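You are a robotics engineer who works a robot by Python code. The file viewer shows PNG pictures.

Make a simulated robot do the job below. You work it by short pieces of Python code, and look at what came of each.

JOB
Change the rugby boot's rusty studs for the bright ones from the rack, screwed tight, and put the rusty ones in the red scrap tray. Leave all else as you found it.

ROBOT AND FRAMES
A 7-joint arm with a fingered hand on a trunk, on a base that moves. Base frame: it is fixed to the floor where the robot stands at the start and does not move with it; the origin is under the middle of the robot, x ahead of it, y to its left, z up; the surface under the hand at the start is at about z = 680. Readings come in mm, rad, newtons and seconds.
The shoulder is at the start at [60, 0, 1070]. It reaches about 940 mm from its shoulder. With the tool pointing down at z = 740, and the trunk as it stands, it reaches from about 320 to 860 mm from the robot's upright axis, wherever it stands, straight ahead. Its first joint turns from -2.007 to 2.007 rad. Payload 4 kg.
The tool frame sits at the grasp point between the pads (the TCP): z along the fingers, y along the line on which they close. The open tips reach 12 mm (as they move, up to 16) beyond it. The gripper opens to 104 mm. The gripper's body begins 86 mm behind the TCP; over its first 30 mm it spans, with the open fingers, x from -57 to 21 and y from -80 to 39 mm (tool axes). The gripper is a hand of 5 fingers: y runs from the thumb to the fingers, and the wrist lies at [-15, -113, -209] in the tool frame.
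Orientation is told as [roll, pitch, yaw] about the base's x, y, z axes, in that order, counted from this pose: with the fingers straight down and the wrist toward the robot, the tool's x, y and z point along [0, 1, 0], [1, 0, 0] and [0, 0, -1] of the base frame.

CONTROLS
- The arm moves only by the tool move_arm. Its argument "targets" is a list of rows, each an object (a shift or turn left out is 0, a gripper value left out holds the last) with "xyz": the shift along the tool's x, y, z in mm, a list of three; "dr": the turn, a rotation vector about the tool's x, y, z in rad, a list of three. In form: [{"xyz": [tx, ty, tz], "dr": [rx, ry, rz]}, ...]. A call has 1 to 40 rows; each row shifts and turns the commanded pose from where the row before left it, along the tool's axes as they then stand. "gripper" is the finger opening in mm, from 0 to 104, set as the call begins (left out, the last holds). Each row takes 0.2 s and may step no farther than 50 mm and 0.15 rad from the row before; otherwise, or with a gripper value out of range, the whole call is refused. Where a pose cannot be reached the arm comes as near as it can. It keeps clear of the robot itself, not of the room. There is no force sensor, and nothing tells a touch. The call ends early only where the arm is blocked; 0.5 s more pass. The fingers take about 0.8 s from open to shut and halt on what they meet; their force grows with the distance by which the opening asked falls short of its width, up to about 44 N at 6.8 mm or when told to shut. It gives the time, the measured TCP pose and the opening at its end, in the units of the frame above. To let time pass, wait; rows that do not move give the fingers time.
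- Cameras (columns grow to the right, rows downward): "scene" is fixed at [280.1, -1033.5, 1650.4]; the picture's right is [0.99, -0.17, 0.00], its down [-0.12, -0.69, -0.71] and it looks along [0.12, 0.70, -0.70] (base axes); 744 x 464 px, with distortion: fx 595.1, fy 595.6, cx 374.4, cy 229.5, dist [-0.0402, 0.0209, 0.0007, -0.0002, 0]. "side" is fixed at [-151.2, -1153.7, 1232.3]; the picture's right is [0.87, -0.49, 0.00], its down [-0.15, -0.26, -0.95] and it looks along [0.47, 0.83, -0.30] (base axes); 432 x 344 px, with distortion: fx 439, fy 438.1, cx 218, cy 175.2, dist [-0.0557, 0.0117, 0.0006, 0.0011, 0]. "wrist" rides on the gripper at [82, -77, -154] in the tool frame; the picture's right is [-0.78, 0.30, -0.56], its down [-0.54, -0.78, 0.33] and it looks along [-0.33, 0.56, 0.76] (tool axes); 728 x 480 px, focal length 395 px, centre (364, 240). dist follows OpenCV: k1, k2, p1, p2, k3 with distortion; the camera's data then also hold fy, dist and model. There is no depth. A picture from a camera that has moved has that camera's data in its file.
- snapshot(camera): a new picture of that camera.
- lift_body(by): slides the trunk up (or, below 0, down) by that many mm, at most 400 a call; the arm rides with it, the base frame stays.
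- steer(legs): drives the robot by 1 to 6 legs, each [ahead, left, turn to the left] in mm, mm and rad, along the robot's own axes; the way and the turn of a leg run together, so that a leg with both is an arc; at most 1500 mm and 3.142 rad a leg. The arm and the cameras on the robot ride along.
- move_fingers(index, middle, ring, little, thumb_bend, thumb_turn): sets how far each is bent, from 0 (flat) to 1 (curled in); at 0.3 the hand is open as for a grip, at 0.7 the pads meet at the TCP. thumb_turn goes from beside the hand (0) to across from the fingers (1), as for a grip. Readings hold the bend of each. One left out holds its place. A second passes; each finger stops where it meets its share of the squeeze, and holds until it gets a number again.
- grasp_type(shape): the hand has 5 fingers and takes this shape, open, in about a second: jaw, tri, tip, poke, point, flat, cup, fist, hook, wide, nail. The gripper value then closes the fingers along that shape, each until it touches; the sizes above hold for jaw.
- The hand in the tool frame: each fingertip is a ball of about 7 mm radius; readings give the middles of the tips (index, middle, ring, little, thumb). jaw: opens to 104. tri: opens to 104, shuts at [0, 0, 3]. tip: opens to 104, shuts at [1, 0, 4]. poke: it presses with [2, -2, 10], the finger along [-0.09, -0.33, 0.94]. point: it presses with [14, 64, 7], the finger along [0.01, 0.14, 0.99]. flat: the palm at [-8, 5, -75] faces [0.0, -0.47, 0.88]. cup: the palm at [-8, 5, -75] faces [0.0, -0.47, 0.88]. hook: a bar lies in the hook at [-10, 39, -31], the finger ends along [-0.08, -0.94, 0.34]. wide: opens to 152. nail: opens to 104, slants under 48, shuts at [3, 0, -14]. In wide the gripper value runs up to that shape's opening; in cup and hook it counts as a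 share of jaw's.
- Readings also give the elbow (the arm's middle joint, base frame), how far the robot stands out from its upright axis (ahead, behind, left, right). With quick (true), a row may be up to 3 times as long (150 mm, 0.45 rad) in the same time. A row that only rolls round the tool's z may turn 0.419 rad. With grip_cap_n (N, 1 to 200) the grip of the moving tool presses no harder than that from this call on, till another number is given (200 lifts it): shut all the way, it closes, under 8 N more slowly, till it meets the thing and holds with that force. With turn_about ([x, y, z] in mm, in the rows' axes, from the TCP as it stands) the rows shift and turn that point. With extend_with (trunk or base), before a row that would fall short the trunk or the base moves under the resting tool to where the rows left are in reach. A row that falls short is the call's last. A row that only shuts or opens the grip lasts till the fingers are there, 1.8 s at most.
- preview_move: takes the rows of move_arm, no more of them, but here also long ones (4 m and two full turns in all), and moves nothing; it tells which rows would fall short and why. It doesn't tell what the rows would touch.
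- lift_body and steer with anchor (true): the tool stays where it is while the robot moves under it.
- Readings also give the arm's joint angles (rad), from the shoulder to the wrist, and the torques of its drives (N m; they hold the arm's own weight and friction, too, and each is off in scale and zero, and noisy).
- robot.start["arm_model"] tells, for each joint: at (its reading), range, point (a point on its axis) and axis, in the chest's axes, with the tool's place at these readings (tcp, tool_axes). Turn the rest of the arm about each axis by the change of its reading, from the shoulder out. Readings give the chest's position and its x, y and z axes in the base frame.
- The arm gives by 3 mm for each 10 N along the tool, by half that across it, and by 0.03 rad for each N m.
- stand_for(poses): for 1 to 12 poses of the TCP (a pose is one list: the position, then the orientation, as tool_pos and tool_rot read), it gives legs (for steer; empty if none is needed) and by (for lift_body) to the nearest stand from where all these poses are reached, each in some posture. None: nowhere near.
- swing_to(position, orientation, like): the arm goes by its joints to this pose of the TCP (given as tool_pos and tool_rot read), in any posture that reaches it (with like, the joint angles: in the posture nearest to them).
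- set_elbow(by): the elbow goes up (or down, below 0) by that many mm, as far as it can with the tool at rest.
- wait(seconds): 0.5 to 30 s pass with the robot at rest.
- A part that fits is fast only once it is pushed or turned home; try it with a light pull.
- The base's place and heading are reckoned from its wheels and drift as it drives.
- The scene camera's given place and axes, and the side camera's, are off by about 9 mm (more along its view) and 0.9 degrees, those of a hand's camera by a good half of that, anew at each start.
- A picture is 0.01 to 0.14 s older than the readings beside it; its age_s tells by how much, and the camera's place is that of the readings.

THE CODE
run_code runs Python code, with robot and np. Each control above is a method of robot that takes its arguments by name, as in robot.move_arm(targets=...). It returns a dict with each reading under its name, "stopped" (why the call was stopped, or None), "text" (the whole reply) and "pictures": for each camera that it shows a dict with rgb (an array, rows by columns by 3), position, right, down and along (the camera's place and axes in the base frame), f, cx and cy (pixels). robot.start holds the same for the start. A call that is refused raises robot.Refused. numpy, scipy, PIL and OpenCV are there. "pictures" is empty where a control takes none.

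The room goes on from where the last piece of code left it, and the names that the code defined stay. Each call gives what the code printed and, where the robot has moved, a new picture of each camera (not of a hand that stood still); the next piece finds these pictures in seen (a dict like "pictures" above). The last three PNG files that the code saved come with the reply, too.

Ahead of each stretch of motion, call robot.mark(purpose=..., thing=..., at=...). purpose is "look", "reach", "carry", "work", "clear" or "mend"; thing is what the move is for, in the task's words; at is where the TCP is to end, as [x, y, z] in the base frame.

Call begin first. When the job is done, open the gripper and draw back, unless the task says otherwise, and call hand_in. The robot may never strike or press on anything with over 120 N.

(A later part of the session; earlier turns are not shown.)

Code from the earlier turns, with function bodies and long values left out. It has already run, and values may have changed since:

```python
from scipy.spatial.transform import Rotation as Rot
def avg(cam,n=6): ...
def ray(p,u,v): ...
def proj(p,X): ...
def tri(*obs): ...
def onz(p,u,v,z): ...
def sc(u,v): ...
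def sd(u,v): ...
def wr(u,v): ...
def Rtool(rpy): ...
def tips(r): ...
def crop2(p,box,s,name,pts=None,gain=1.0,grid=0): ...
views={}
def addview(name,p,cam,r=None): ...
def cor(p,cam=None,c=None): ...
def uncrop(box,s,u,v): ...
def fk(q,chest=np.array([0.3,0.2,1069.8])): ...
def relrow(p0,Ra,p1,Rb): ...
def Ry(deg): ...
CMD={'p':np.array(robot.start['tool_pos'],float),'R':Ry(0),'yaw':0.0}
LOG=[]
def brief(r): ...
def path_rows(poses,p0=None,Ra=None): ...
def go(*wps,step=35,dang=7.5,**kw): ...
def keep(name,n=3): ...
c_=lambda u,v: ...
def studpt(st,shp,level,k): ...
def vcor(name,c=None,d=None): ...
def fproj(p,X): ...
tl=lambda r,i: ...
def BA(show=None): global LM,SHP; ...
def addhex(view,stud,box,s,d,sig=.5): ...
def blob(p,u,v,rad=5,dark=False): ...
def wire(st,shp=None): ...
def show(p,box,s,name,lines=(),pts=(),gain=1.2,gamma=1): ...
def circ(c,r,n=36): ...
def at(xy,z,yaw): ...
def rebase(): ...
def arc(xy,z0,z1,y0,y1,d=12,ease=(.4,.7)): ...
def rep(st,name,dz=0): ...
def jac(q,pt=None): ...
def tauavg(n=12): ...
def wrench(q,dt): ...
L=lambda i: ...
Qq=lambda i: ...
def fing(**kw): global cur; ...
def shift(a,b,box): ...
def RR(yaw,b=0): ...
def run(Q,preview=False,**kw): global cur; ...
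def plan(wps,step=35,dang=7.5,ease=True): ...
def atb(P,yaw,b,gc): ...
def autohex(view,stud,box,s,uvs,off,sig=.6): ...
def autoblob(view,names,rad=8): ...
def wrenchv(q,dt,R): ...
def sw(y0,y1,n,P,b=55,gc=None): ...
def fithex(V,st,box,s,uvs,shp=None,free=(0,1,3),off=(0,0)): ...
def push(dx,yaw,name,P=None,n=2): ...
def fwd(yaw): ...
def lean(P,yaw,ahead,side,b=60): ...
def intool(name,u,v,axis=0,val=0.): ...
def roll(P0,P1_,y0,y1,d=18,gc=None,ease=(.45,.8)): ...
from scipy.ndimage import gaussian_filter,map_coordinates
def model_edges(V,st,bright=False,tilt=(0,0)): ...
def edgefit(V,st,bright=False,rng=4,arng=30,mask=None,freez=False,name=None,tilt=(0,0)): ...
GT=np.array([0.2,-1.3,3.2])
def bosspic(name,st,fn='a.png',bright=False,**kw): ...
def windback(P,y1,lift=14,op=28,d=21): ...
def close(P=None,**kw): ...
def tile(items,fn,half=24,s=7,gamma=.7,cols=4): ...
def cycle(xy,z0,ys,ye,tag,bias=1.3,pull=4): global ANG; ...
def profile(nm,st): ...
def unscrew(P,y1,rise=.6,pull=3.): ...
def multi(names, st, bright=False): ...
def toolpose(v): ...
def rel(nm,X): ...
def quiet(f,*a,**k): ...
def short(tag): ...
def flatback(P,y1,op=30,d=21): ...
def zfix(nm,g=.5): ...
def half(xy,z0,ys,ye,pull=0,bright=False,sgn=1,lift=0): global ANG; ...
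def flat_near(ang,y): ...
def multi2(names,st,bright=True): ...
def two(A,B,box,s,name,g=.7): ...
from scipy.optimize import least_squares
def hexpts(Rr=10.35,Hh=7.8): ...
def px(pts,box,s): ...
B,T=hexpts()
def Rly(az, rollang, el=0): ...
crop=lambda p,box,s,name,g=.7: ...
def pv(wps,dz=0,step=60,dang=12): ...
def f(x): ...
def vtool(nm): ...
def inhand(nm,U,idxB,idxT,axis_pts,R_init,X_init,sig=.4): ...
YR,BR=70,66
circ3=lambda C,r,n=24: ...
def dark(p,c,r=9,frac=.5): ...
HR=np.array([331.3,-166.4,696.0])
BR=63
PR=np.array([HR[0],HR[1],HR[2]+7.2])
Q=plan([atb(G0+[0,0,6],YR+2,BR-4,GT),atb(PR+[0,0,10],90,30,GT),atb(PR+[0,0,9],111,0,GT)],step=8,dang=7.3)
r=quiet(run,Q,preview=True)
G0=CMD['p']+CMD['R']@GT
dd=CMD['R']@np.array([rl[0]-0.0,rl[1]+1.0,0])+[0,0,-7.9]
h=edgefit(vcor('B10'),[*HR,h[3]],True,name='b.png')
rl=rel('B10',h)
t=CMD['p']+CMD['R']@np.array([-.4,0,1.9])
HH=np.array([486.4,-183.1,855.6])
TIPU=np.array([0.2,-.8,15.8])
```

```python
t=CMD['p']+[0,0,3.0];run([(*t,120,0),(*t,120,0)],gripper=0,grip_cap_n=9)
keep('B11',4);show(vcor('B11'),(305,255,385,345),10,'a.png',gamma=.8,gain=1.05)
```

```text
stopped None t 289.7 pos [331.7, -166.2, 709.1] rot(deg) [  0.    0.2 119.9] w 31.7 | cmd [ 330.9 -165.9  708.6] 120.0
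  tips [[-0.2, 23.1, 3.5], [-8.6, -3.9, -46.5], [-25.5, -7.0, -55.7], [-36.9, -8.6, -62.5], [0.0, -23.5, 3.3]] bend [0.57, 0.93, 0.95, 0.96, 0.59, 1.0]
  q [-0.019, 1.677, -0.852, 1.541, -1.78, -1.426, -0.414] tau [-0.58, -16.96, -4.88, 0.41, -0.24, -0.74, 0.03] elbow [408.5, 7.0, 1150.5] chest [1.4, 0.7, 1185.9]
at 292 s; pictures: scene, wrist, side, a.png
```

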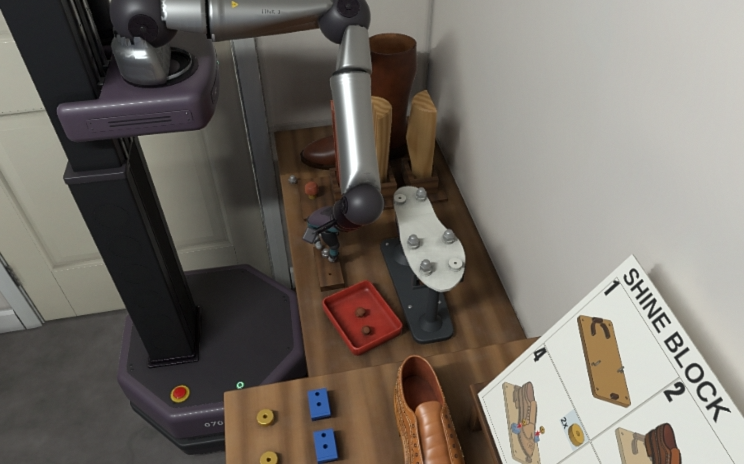

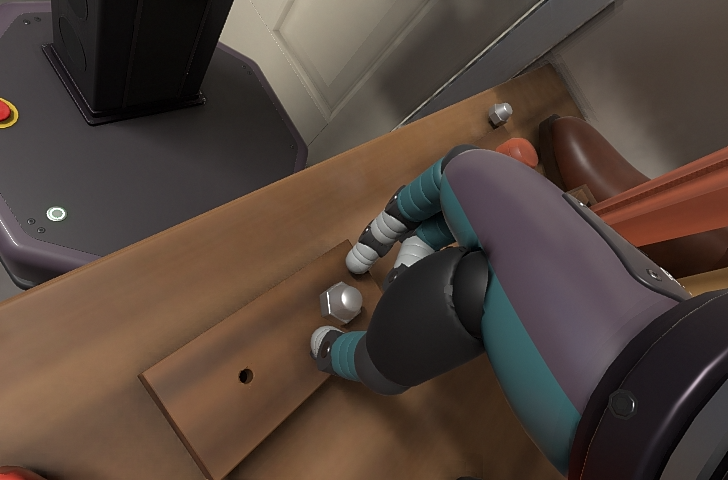

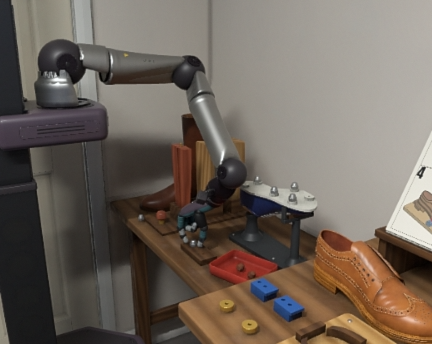

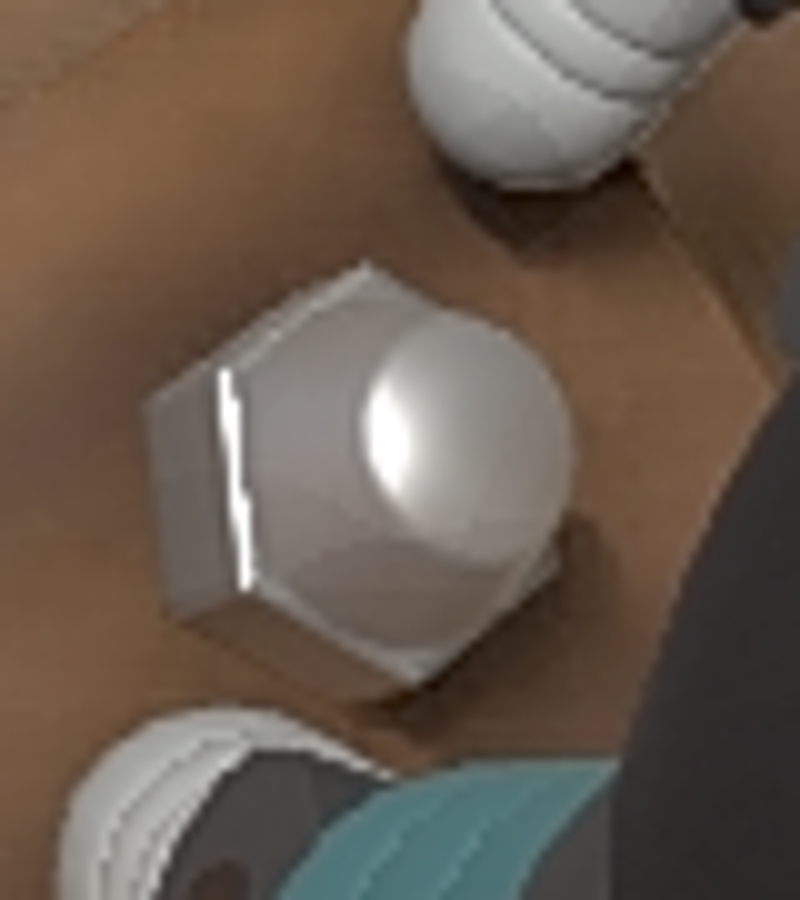

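```python
r=robot.snapshot(camera='wrist');print(r['text'])
for k in ('B9','B10','B11'):
    V=vcor(k);print(k,toolpose(views[k])[0].round(1),views[k]['r']['tool_pos'])
for c,l in LOG[-40:]:
    if l.get('shape')=='tip': print(l['clock'],l['gripper_width'],l['bend'],l['fingertips'][0],l['fingertips'][4])
```

```text
taken
B9 [ 331.6 -165.3  713.9] [332.2, -166.3, 716.3]
B10 [ 330.8 -164.   709.4] [332.0, -165.4, 708.0]
B11 [ 330.8 -165.   708.4] [331.7, -166.2, 709.1]
184.5 31.6 [0.58, 0.93, 0.95, 0.96, 0.58, 1.0] [-0.2, 22.0, 4.2] [1.0, -22.9, 3.6]
186.0 13.5 [0.65, 0.94, 0.97, 0.98, 0.64, 1.0] [1.3, 12.9, 4.0] [0.4, -16.3, 3.6]
189.4 9.9 [0.67, 1.0, 1.0, 1.0, 0.65, 1.0] [0.9, 11.1, 2.1] [1.1, -13.0, 3.3]
193.9 31.9 [0.58, 0.93, 0.95, 0.96, 0.58, 1.0] [1.1, 22.1, 4.3] [-0.2, -23.2, 3.5]
195.5 13.6 [0.66, 0.95, 0.97, 0.98, 0.63, 1.0] [2.0, 11.1, 2.7] [-0.6, -18.0, 3.7]
199.0 9.9 [0.67, 1.0, 1.0, 1.0, 0.63, 1.0] [2.0, 11.1, 2.7] [1.8, -13.5, 2.9]
202.7 30.4 [0.58, 0.93, 0.95, 0.96, 0.59, 1.0] [0.2, 21.9, 4.1] [1.0, -23.4, 3.4]
204.1 13.1 [0.66, 0.95, 0.97, 0.98, 0.64, 1.0] [0.7, 12.2, 3.5] [0.2, -15.4, 3.6]
207.6 10.1 [0.67, 1.0, 1.0, 1.0, 0.65, 1.0] [1.9, 11.1, 4.2] [2.9, -13.9, 3.1]
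211.3 30.5 [0.58, 0.93, 0.95, 0.96, 0.58, 1.0] [0.2, 21.7, 3.7] [0.4, -22.9, 2.6]
212.7 12.7 [0.66, 0.95, 0.97, 0.98, 0.64, 1.0] [0.6, 10.7, 4.2] [0.2, -16.4, 2.3]
216.2 9.4 [0.66, 1.0, 1.0, 1.0, 0.65, 1.0] [1.5, 12.2, 4.4] [1.2, -13.5, 2.4]
220.0 30.3 [0.58, 0.93, 0.95, 0.96, 0.59, 1.0] [0.0, 22.1, 4.1] [0.1, -23.6, 3.0]
221.6 9.7 [0.67, 0.98, 1.0, 1.0, 0.64, 1.0] [0.4, 11.1, 4.4] [0.0, -14.9, 3.0]
225.1 10.0 [0.65, 1.0, 1.0, 1.0, 0.64, 1.0] [0.5, 12.9, 4.0] [2.7, -13.0, 2.1]
228.9 30.0 [0.58, 0.93, 0.95, 0.96, 0.59, 1.0] [0.5, 22.5, 4.5] [1.1, -23.3, 2.7]
231.7 11.9 [0.68, 1.0, 1.0, 1.0, 0.62, 1.0] [1.3, 10.5, 2.7] [0.4, -17.6, 2.2]
235.1 10.3 [0.66, 1.0, 1.0, 1.0, 0.62, 1.0] [0.8, 11.6, 4.3] [1.5, -14.3, 1.7]
238.8 32.2 [0.58, 0.93, 0.95, 0.96, 0.58, 1.0] [-0.2, 21.9, 4.3] [-0.2, -23.5, 3.1]
240.6 11.4 [0.67, 0.98, 1.0, 1.0, 0.63, 1.0] [0.5, 10.2, 2.8] [0.5, -15.9, 2.4]
245.0 11.3 [0.67, 1.0, 1.0, 1.0, 0.63, 1.0] [0.5, 10.2, 2.8] [0.9, -15.5, 1.7]
246.0 10.9 [0.68, 1.0, 1.0, 1.0, 0.63, 1.0] [2.0, 9.6, 3.1] [-7.6, -13.2, 0.8]
247.3 14.3 [0.65, 1.0, 1.0, 1.0, 0.63, 1.0] [1.0, 12.5, 4.0] [1.5, -15.4, 1.9]
251.0 13.3 [0.65, 1.0, 1.0, 1.0, 0.63, 1.0] [0.8, 11.5, 4.2] [-0.1, -14.6, 1.9]
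253.0 29.5 [0.57, 0.93, 0.95, 0.96, 0.58, 1.0] [-0.2, 22.1, 3.9] [-0.2, -23.5, 3.9]
256.3 29.1 [0.58, 0.93, 0.95, 0.96, 0.58, 1.0] [-0.2, 22.1, 3.9] [-0.2, -23.5, 3.9]
260.8 30.2 [0.57, 0.93, 0.95, 0.96, 0.58, 1.0] [-0.3, 23.4, 3.8] [0.7, -24.0, 3.3]
262.0 30.3 [0.57, 0.93, 0.95, 0.96, 0.58, 1.0] [-0.3, 23.4, 3.8] [0.7, -24.0, 3.3]
262.7 35.4 [0.57, 0.93, 0.95, 0.96, 0.57, 1.0] [1.7, 23.7, 3.0] [0.7, -23.0, 3.6]
263.6 24.6 [0.64, 0.98, 1.0, 1.0, 0.61, 1.0] [1.3, 16.2, 2.4] [1.3, -16.0, 2.3]
265.0 21.4 [0.63, 0.98, 0.99, 1.0, 0.62, 1.0] [1.7, 16.3, 4.2] [1.9, -15.8, 2.0]
270.4 19.8 [0.64, 0.98, 0.99, 1.0, 0.63, 1.0] [0.1, 14.4, 2.9] [1.0, -16.3, 2.6]
271.6 19.9 [0.63, 0.98, 0.99, 1.0, 0.63, 1.0] [0.9, 16.1, 2.8] [2.2, -15.4, 3.4]
272.7 19.9 [0.64, 0.98, 0.99, 1.0, 0.63, 1.0] [-0.8, 15.4, 3.4] [-1.0, -15.8, 2.5]
274.2 30.0 [0.59, 0.95, 0.96, 0.98, 0.6, 1.0] [0.6, 20.8, 3.4] [0.3, -20.4, 3.2]
277.1 31.1 [0.57, 0.93, 0.95, 0.96, 0.57, 1.0] [0.1, 22.8, 4.2] [-0.1, -24.2, 3.1]
278.0 31.1 [0.57, 0.93, 0.95, 0.96, 0.57, 1.0] [0.1, 22.8, 4.2] [-0.1, -24.2, 3.1]
278.8 34.5 [0.58, 0.93, 0.95, 0.96, 0.57, 1.0] [0.0, 23.7, 2.8] [-0.1, -24.2, 3.1]
284.0 33.4 [0.57, 0.93, 0.95, 0.96, 0.56, 1.0] [-0.2, 23.1, 3.5] [-0.5, -24.6, 2.1]
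289.7 31.7 [0.57, 0.93, 0.95, 0.96, 0.59, 1.0] [-0.2, 23.1, 3.5] [0.0, -23.5, 3.3]
at 294 s; pictures: none, as the robot has not moved
```

```python
Wn=avg('wrist',3);Wn['cam']='wrist';show(cor(Wn),(300,245,390,375),7,'a.png',gamma=.7,gain=1.05)
print({k:v for k,v in robot.snapshot(camera='wrist').items() if k!='pictures'})
```

```text
{'stopped': None, 'text': 'taken', 'taken': ''}
at 298 s; pictures: a.png
```

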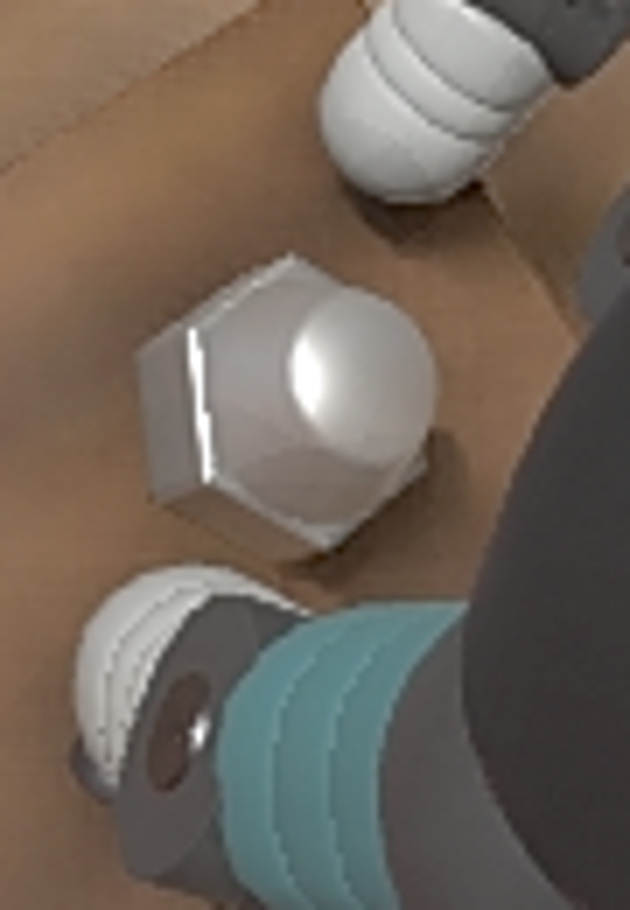

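```python
t=CMD['p']+[0,0,1.4];quiet(run,[(*t,120,0)],gripper=28);short('up')
close(grip_cap_n=13)
keep('B11',4);show(vcor('B11'),(305,255,385,345),10,'a.png',gamma=.8,gain=1.05)
```

```text
up t 300.3 stop None w 27.4 err [ 0.5 -0.1 -0.5] tips [1.0, 16.9, 2.7] [-0.8, -16.4, 1.8] elbow [408.5, 7.0, 1150.5]
stopped None t 301.8 pos [330.5, -166.2, 710.5] rot(deg) [1.000e-01 2.000e-01 1.199e+02] w 11.8 | cmd [ 330.9 -165.9  710. ] 120.0
  tips [[0.3, 11.7, 3.9], [-8.9, -4.0, -52.9], [-25.6, -7.5, -60.7], [-36.1, -7.2, -67.1], [0.3, -14.9, 2.5]] bend [0.66, 0.97, 0.99, 1.0, 0.64, 1.0]
  q [-0.021, 1.676, -0.852, 1.545, -1.78, -1.426, -0.415] tau [-0.64, -16.58, -4.27, -0.05, -0.17, -0.63, -0.02] elbow [408.8, 8.5, 1148.4] chest [1.3, 0.7, 1186.0]
at 302 s; pictures: scene, wrist, side, a.png
```

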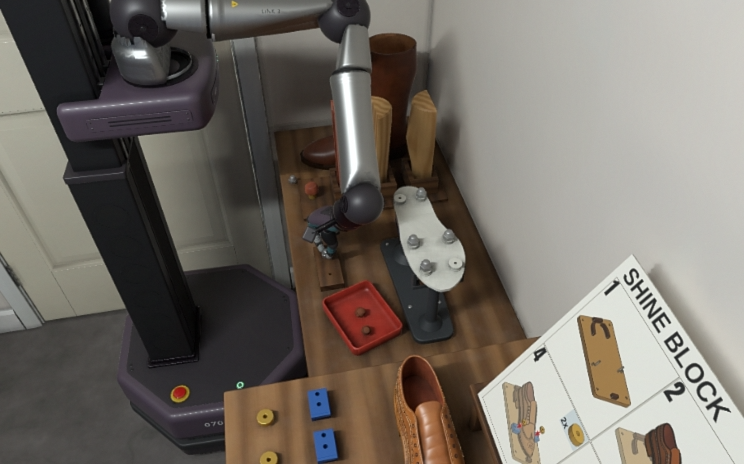

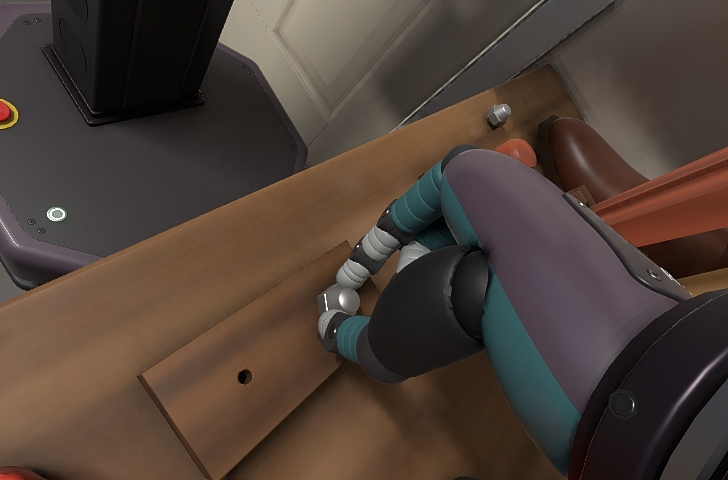

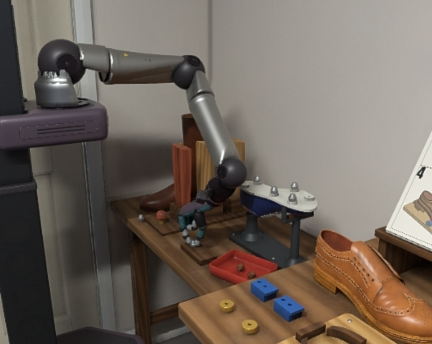

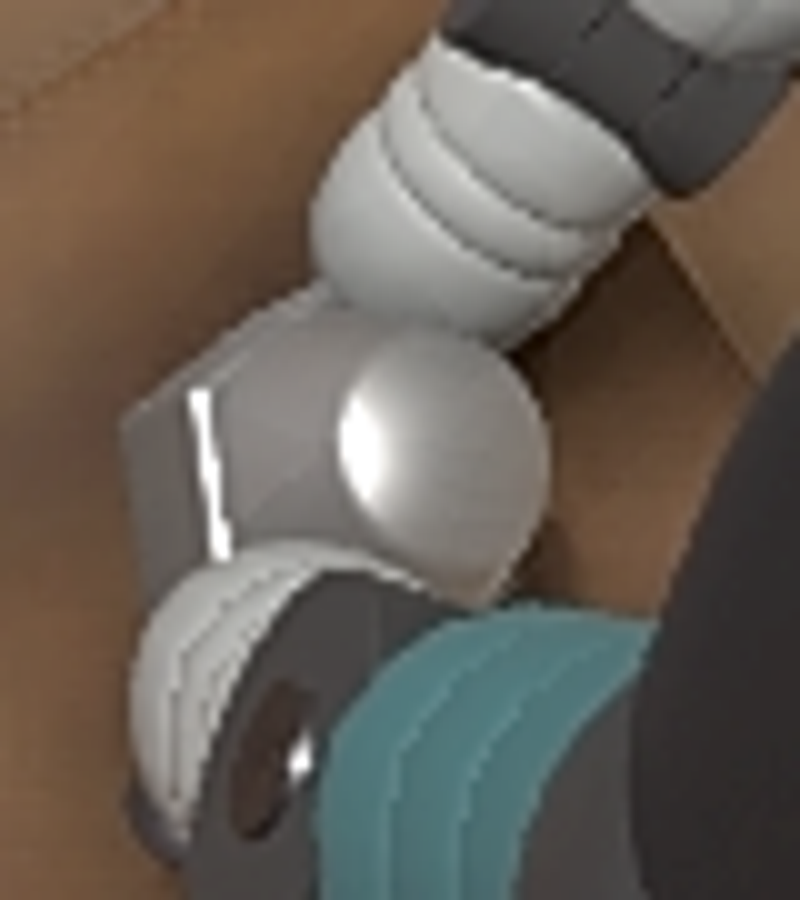

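```python
robot.mark(purpose='carry',thing='bright stud to the heel hole',at=[486.,-183.,874.])
p0=CMD['p'].copy()
run([(*(p0+[0,0,4]),120,0),(*(p0+[0,0,12]),120,0),(*(p0+[0,0,20]),120,0)])
keep('B12',6);Vt=vtool('B12');show(Vt,(305,265,375,335),13,'a.png',gamma=.8,gain=1.05)
```

```text
stopped None t 303.0 pos [331.0, -165.1, 729.4] rot(deg) [  0.    0.2 119.9] w 0.1 | cmd [ 330.9 -165.9  730. ] 120.0
  tips [[1.1, 5.9, 3.8], [-7.8, -4.0, -49.7], [-25.4, -6.4, -57.1], [-35.9, -9.1, -63.1], [-0.1, -9.6, 2.2]] bend [0.69, 0.94, 0.96, 0.97, 0.69, 1.0]
  q [-0.035, 1.635, -0.869, 1.587, -1.801, -1.445, -0.424] tau [-0.72, -18.01, -5.26, 0.08, -0.4, -0.86, 0.03] elbow [408.7, 11.3, 1164.4] chest [1.4, 0.7, 1185.9]
at 303 s; pictures: scene, wrist, side, a.png
```

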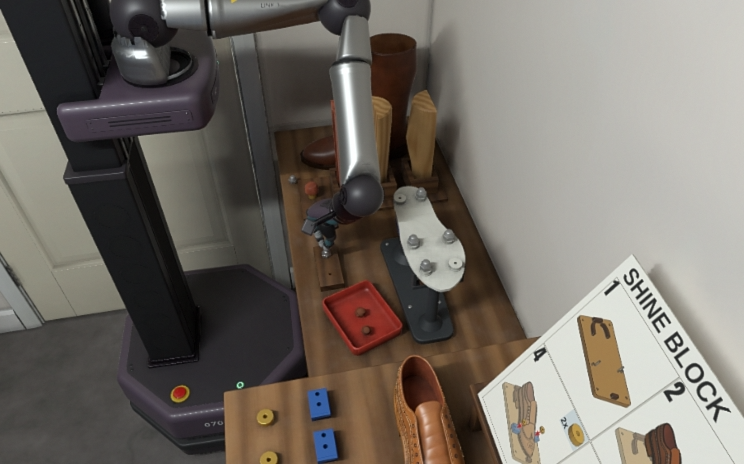

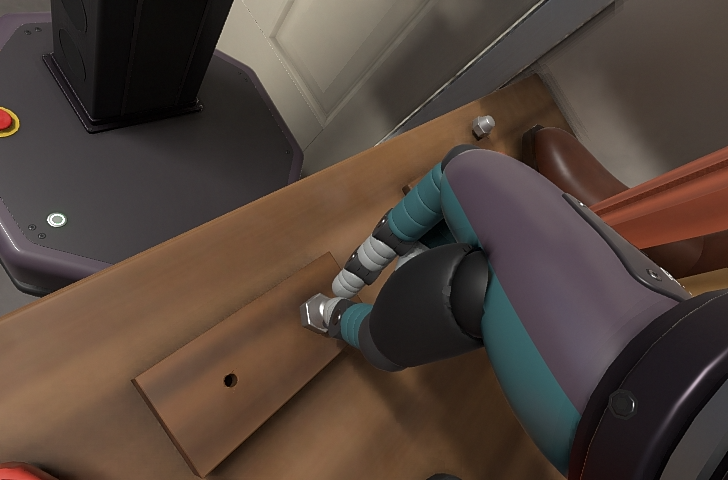

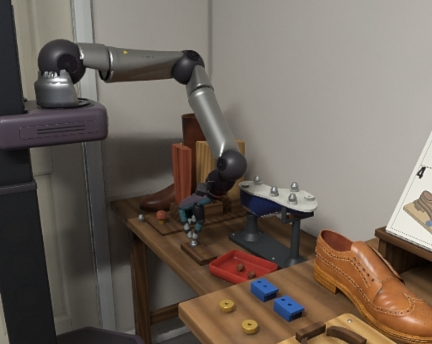

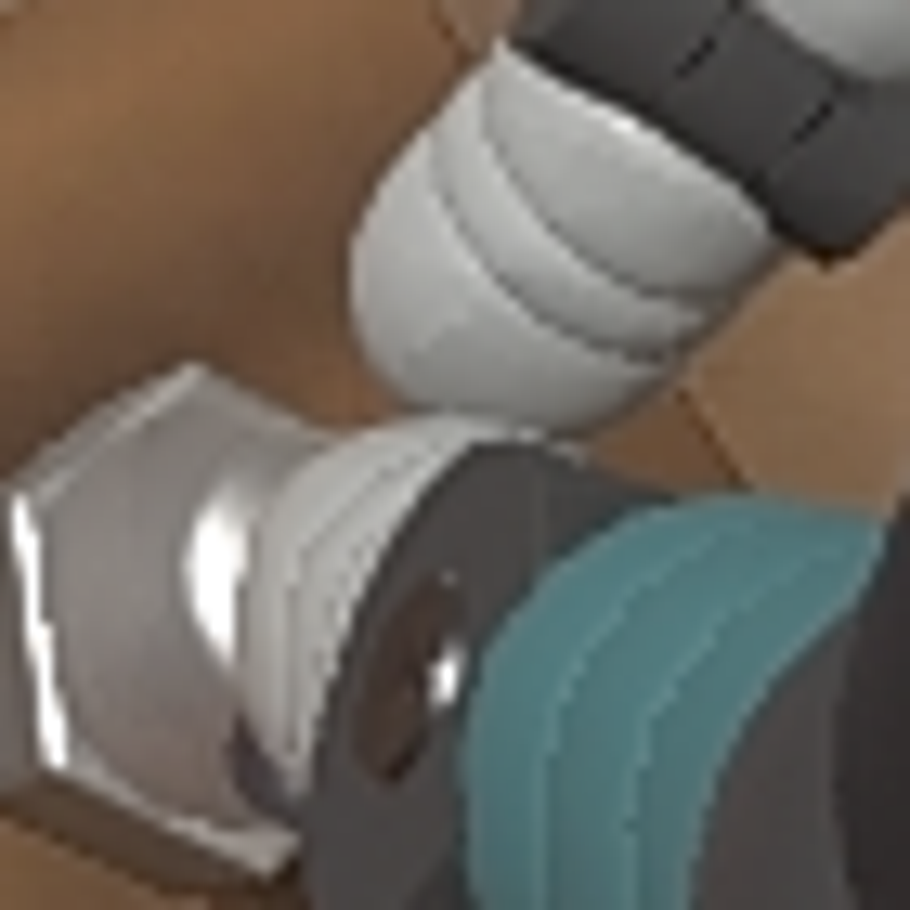

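```python
robot.mark(purpose='mend',thing='bright stud: grip it lower, on the hex',at=[331.,-166.,707.])
x0,y0_=330.9,-165.9
quiet(run,[(x0,y0_,730,120,0)],gripper=25);short('open')
run([(x0,y0_,724,120,0),(x0,y0_,716,120,0),(x0,y0_,710,120,0),(x0,y0_,707,120,0)])
keep('B13',3);h=edgefit(vcor('B13'),[*HR,90],True,name='b.png');rl=rel('B13',h);print(rl)
```

```text
open t 303.8 stop None w 24.9 err [ 0.2  0.8 -0.6] tips [1.6, 18.6, 4.0] [-0.3, -19.6, 2.5] elbow [406.5, 10.8, 1165.4]
stopped None t 304.9 pos [330.3, -166.0, 708.2] rot(deg) [  0.    0.2 119.9] w 25.2 | cmd [ 330.9 -165.9  707. ] 120.0
  tips [[1.6, 18.6, 4.0], [-7.8, -4.4, -46.8], [-25.5, -7.0, -54.9], [-36.4, -8.7, -62.2], [0.0, -21.3, 2.8]] bend [0.61, 0.93, 0.95, 0.96, 0.61, 1.0]
  q [-0.017, 1.677, -0.846, 1.539, -1.782, -1.422, -0.412] tau [-0.78, -16.84, -4.14, 0.48, -0.19, -0.57, -0.05] elbow [408.5, 7.5, 1151.7] chest [1.3, 0.7, 1186.0]
edgefit [ 333.5 -167.3  696.    93.8] score 0.68
[-0.2 -2.1 11.3]
at 305 s; pictures: scene, wrist, side, b.png
```

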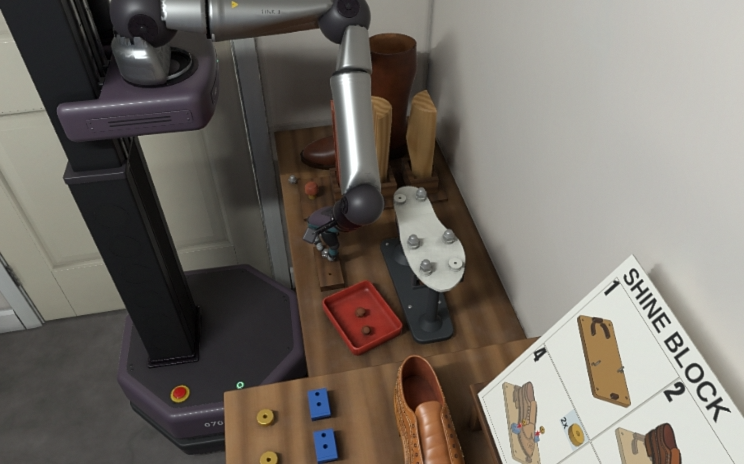

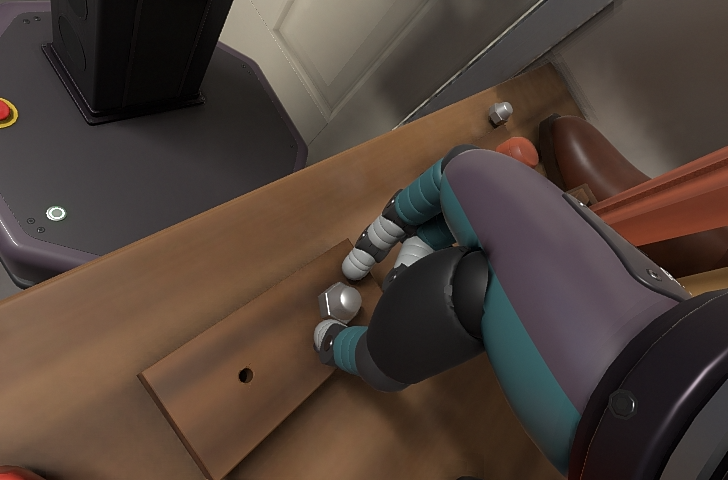

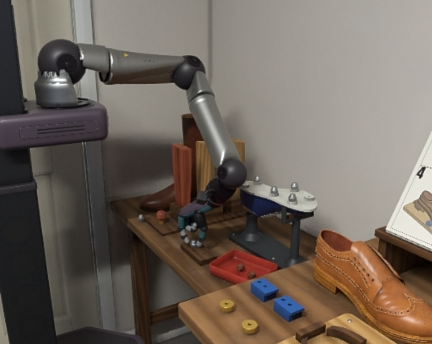

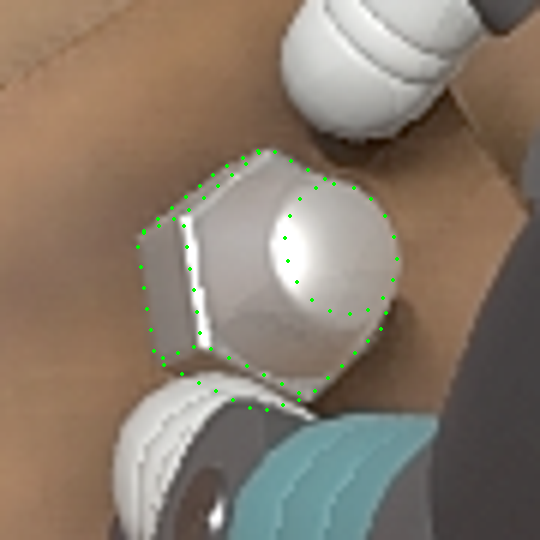

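```python
close(grip_cap_n=28)
keep('B14',4);Vt=vtool('B14');show(Vt,(305,265,375,335),12,'a.png',gamma=.8,gain=1.05)
```

```text
stopped None t 305.8 pos [331.0, -165.0, 709.3] rot(deg) [ 1.000e-01 -1.000e-01  1.199e+02] w 8.7 | cmd [ 330.9 -165.9  707. ] 120.0
  tips [[-0.7, 13.1, 5.8], [-7.8, -4.4, -46.8], [-25.5, -7.0, -54.9], [-36.4, -8.7, -62.2], [-0.5, -18.0, 4.3]] bend [0.63, 0.93, 0.95, 0.96, 0.64, 1.0]
  q [-0.017, 1.676, -0.846, 1.539, -1.785, -1.428, -0.41] tau [-0.14, -15.93, -4.59, -0.94, 0.32, 0.43, -0.09] elbow [408.5, 7.5, 1151.7] chest [0.8, -0.0, 1186.6]
at 306 s; pictures: scene, wrist, side, a.png
```

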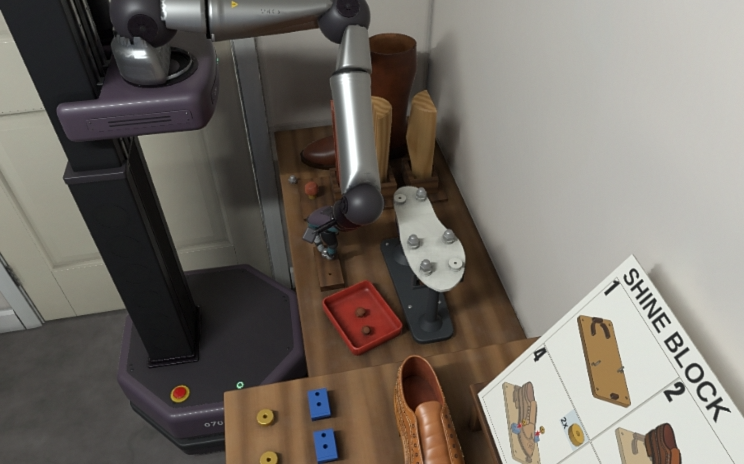

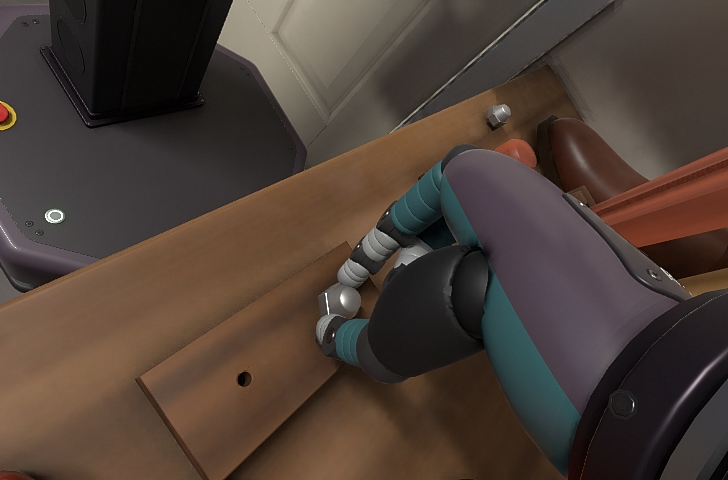

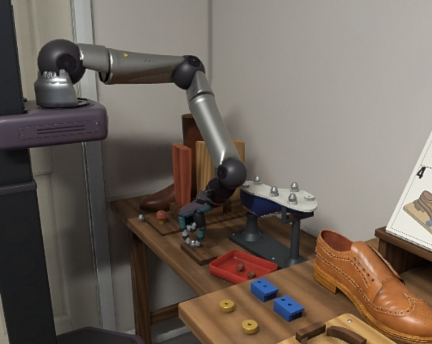

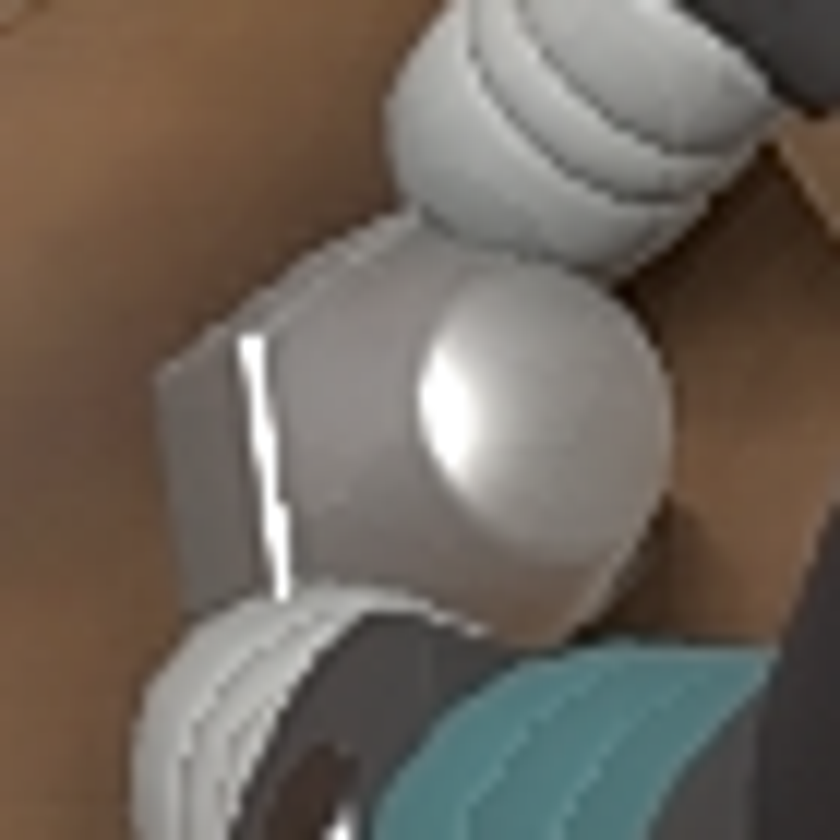

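```python
robot.mark(purpose='carry',thing='bright stud to the heel hole',at=[486.,-183.,872.])
run([(x0,y0_,707,120,0),(x0,y0_,710,120,0),(x0,y0_,715,120,0),(x0,y0_,722,120,0)],grip_cap_n=13)
keep('B15',6);Vt=vtool('B15');show(Vt,(305,265,375,335),12,'a.png',gamma=.8,gain=1.05)
```

```text
stopped None t 307.2 pos [330.3, -163.7, 721.6] rot(deg) [  0.    0.2 120. ] w 7.7 | cmd [ 330.9 -165.9  722. ] 120.0
  tips [[0.9, 9.5, 3.7], [-8.2, -2.7, -58.4], [-24.8, -4.9, -64.6], [-37.4, -5.3, -69.6], [0.2, -15.4, 2.8]] bend [0.66, 1.0, 1.0, 1.0, 0.65, 1.0]
  q [-0.03, 1.648, -0.859, 1.571, -1.794, -1.433, -0.421] tau [-0.8, -17.68, -5.19, 0.25, -0.39, -0.91, 0.03] elbow [409.5, 9.7, 1161.7] chest [1.7, 0.4, 1187.4]
at 307 s; pictures: scene, wrist, side, a.png
```

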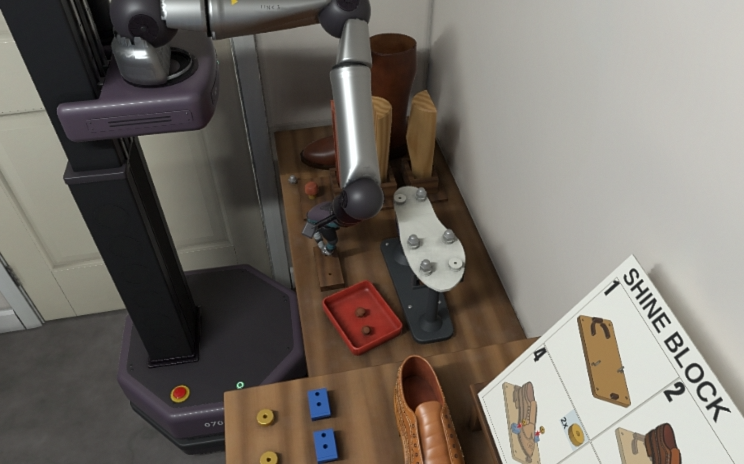

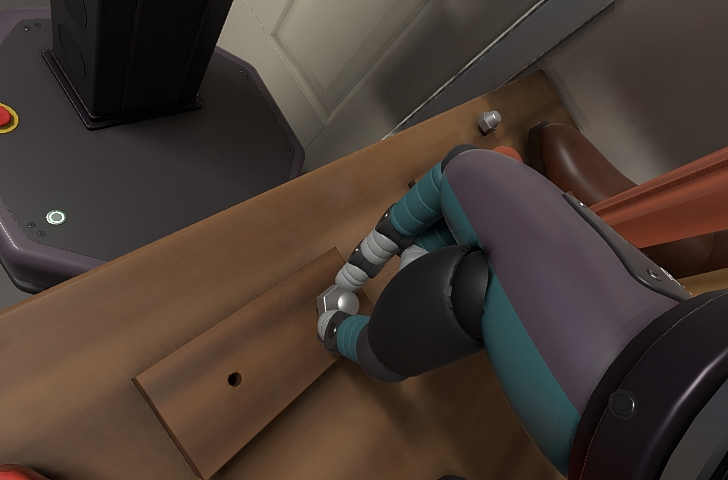

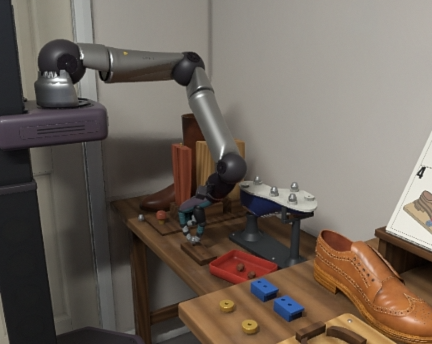

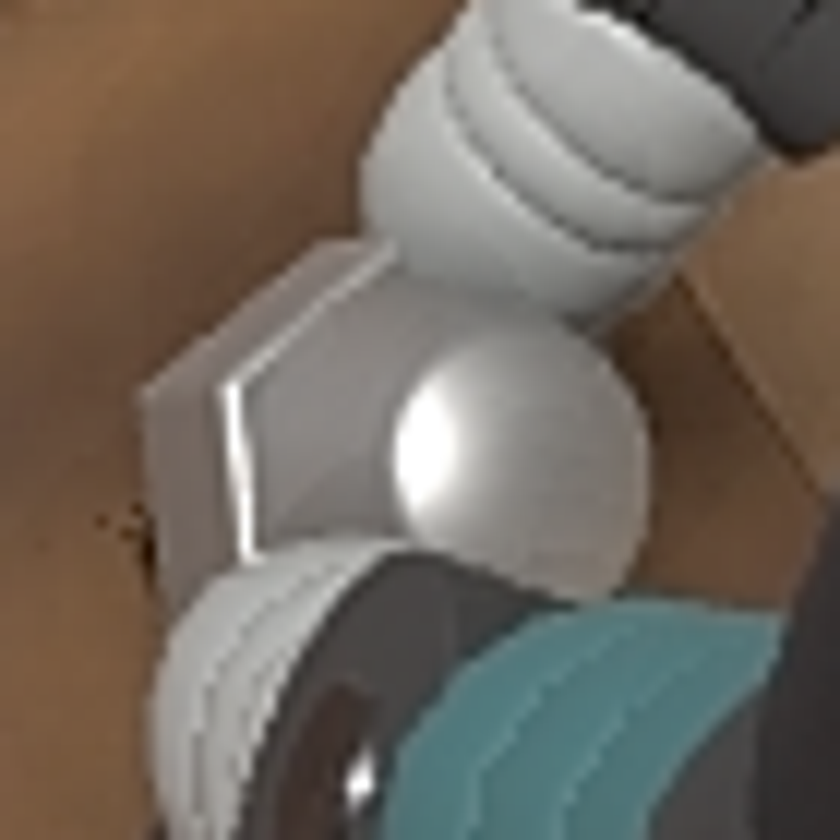

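```python
def edgefit6(V,X0,R0_,prior=(1.5,.15),name=None,zfixed=False,box=(305,265,375,335)):
    I=np.log(V['rgb'].astype(float)+25);I=np.stack([gaussian_filter(I[...,c],.7) for c in range(3)],-1)
    gy,gx=np.gradient(I,axis=(0,1))
    return None
def draw(Vt,X,Rr,name,box=(305,265,375,335),s=12,extra=[]):
    Bw,Tw=B@Rr.T+X,T@Rr.T+X;t=np.linspace(0,2*np.pi,25);C=np.c_[5.9*np.cos(t),5.9*np.sin(t),0*t+16.3]@Rr.T+X
    L=[(Bw[k],Bw[(k+1)%6]) for k in range(6)]+[(Tw[k],Tw[(k+1)%6]) for k in range(6)]+[(Bw[k],Tw[k]) for k in range(6)]+list(zip(C[:-1],C[1:]))
    show(Vt,box,s,name,lines=L+extra,gamma=.8,gain=1.05)
Rup=lambda a:np.diag([1,-1,-1.])@Rot.from_euler('z',a,degrees=True).as_matrix()
def fitup(nm,bpts,tpts,top,zund,a0=0,box=(305,265),s=12):
    Vt=vtool(nm);Ri=Rup(a0)
    pj=lambda Mm,X,Rr:fproj(Vt,Mm@Rr.T+X)
    U=px(bpts+tpts+[top],box,s);X0=np.array([0,-1.5,zund]);Mm=[]
    for i,u in enumerate(U[:-1]):
        Cn=B if i<len(bpts) else T;Mm.append(Cn[np.argmin(np.linalg.norm(pj(Cn,X0,Ri)-u,axis=1))])
    Mm=np.array(Mm+[[0,0,16.3]])
    def f(x):
        Rr=Rot.from_rotvec(x[3:]).as_matrix()@Ri;return np.r_[((pj(Mm,x[:3],Rr)-U)/.4).ravel(),(x[2]-zund)/1.0]
    o=least_squares(f,[*X0,0,0,0]);Rr=Rot.from_rotvec(o.x[3:]).as_matrix()@Ri
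    print(nm,'cost',round(o.cost,1),'underside',o.x[:3].round(1),'rot deg',np.degrees(o.x[3:]).round(1),'tip',(o.x[:3]-5.6*Rr[:,2]).round(1))
    return o.x[:3],Rr
X14,R14=fitup('B14',[(155,378),(385,212)],[(245,335),(420,208)],(545,410),12.4)
X15,R15=fitup('B15',[(140,397),(325,240)],[(225,385),(392,240)],(522,472),13)
draw(vtool('B15'),X15,R15,'a.png');draw(vtool('B14'),X14,R14,'b.png')
for nm,X,Rr,cs in(('B14',X14,R14,[(535,130),(305,755)]),('B15',X15,R15,[(510,178),(320,705)])):
    Vt=vtool(nm)
    for c,f in zip(cs,(0,4)):
        o,d=ray(Vt,*px(c,(305,265),12));tp_=np.array(views[nm]['r']['fingertips'][f]);P_=o+d*((tp_-o)@d)/(d@d)
        print(nm,'ball',P_.round(1),'read',tp_,'in stud',((P_-X)@Rr).round(1))
```

```text
B14 cost 39.0 underside [-1.5 -0.6 11.4] rot deg [-8.4 -7.1 -3.5] tip [-2.2  0.3 16.9]
B15 cost 5.6 underside [-1.1 -1.3 13.5] rot deg [-11.4  -1.4  -7.1] tip [-1.1 -0.1 19. ]
B14 ball [ 0.5 13.8  5.9] read [-0.7 13.1  5.8] in stud [  0.5 -15.1   3.5]
B14 ball [  0.7 -16.5   4.2] read [ -0.5 -18.    4.3] in stud [ 2.1 14.6  9.7]
B15 ball [ 1.7 10.   3.8] read [0.9 9.5 3.7] in stud [  1.  -13.2   7.3]
B15 ball [  1.4 -14.9   3.1] read [  0.2 -15.4   2.8] in stud [ 3.6 10.9 12.9]
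at 307 s; pictures: a.png, b.png
```

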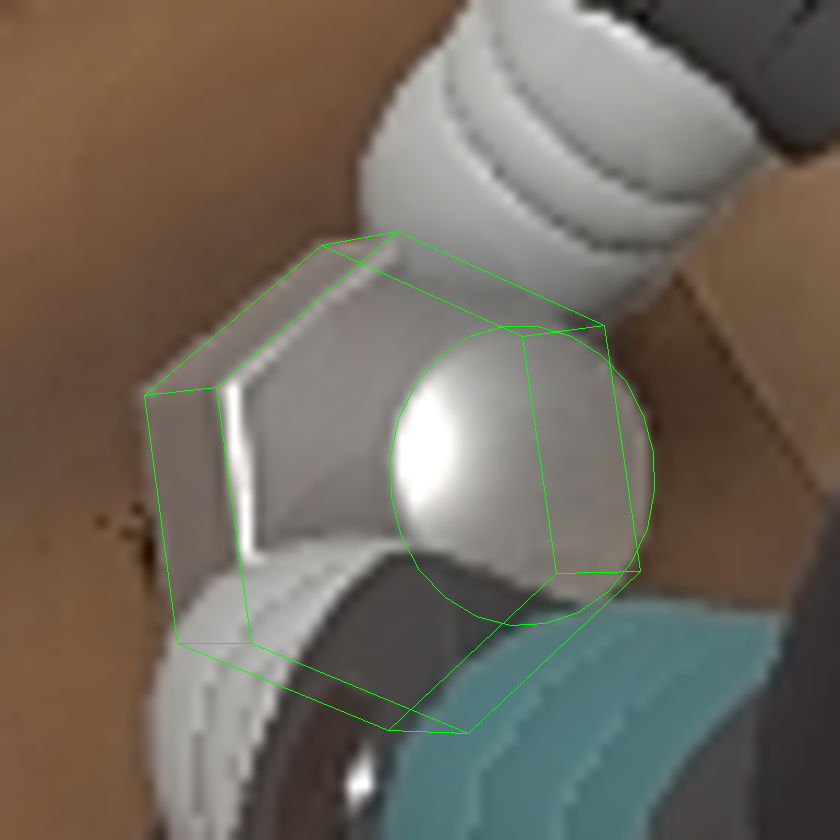

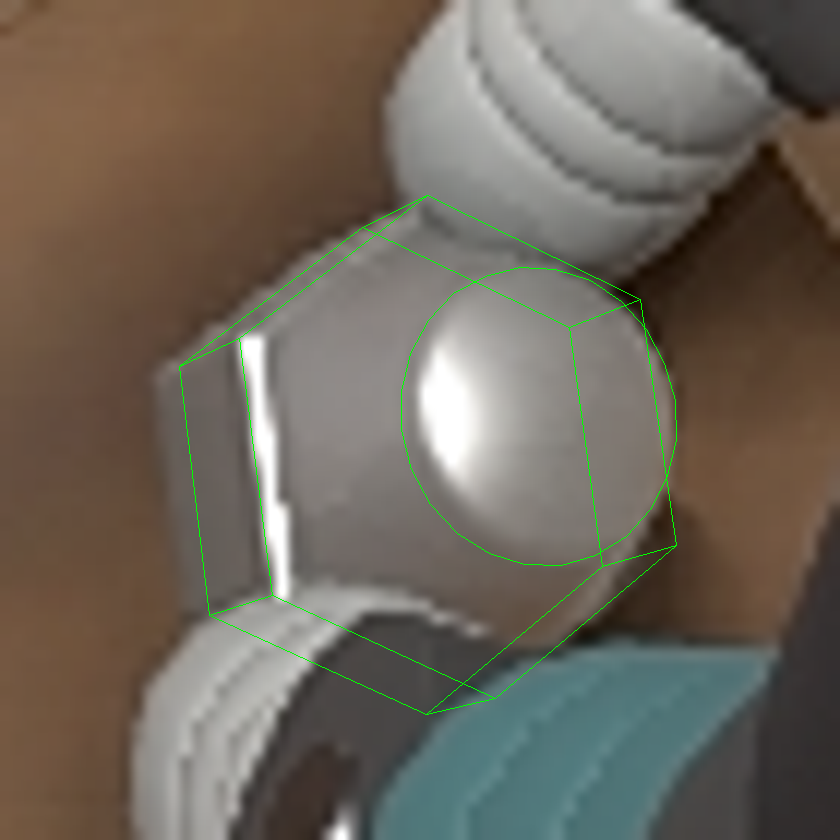

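```python
cur=robot.wait(seconds=2.0);short('waited');keep('B16',6)
two(views['B15'],views['B16'],(305,265,375,335),10,'a.png',.8)
```

```text
waited t 309.2 stop None w 7.7 err [-0.8  2.3 -0.5] tips [0.9, 9.5, 3.7] [0.2, -15.4, 2.8] elbow [409.5, 9.7, 1161.7]
at 309 s; pictures: scene, wrist, side, a.png
```

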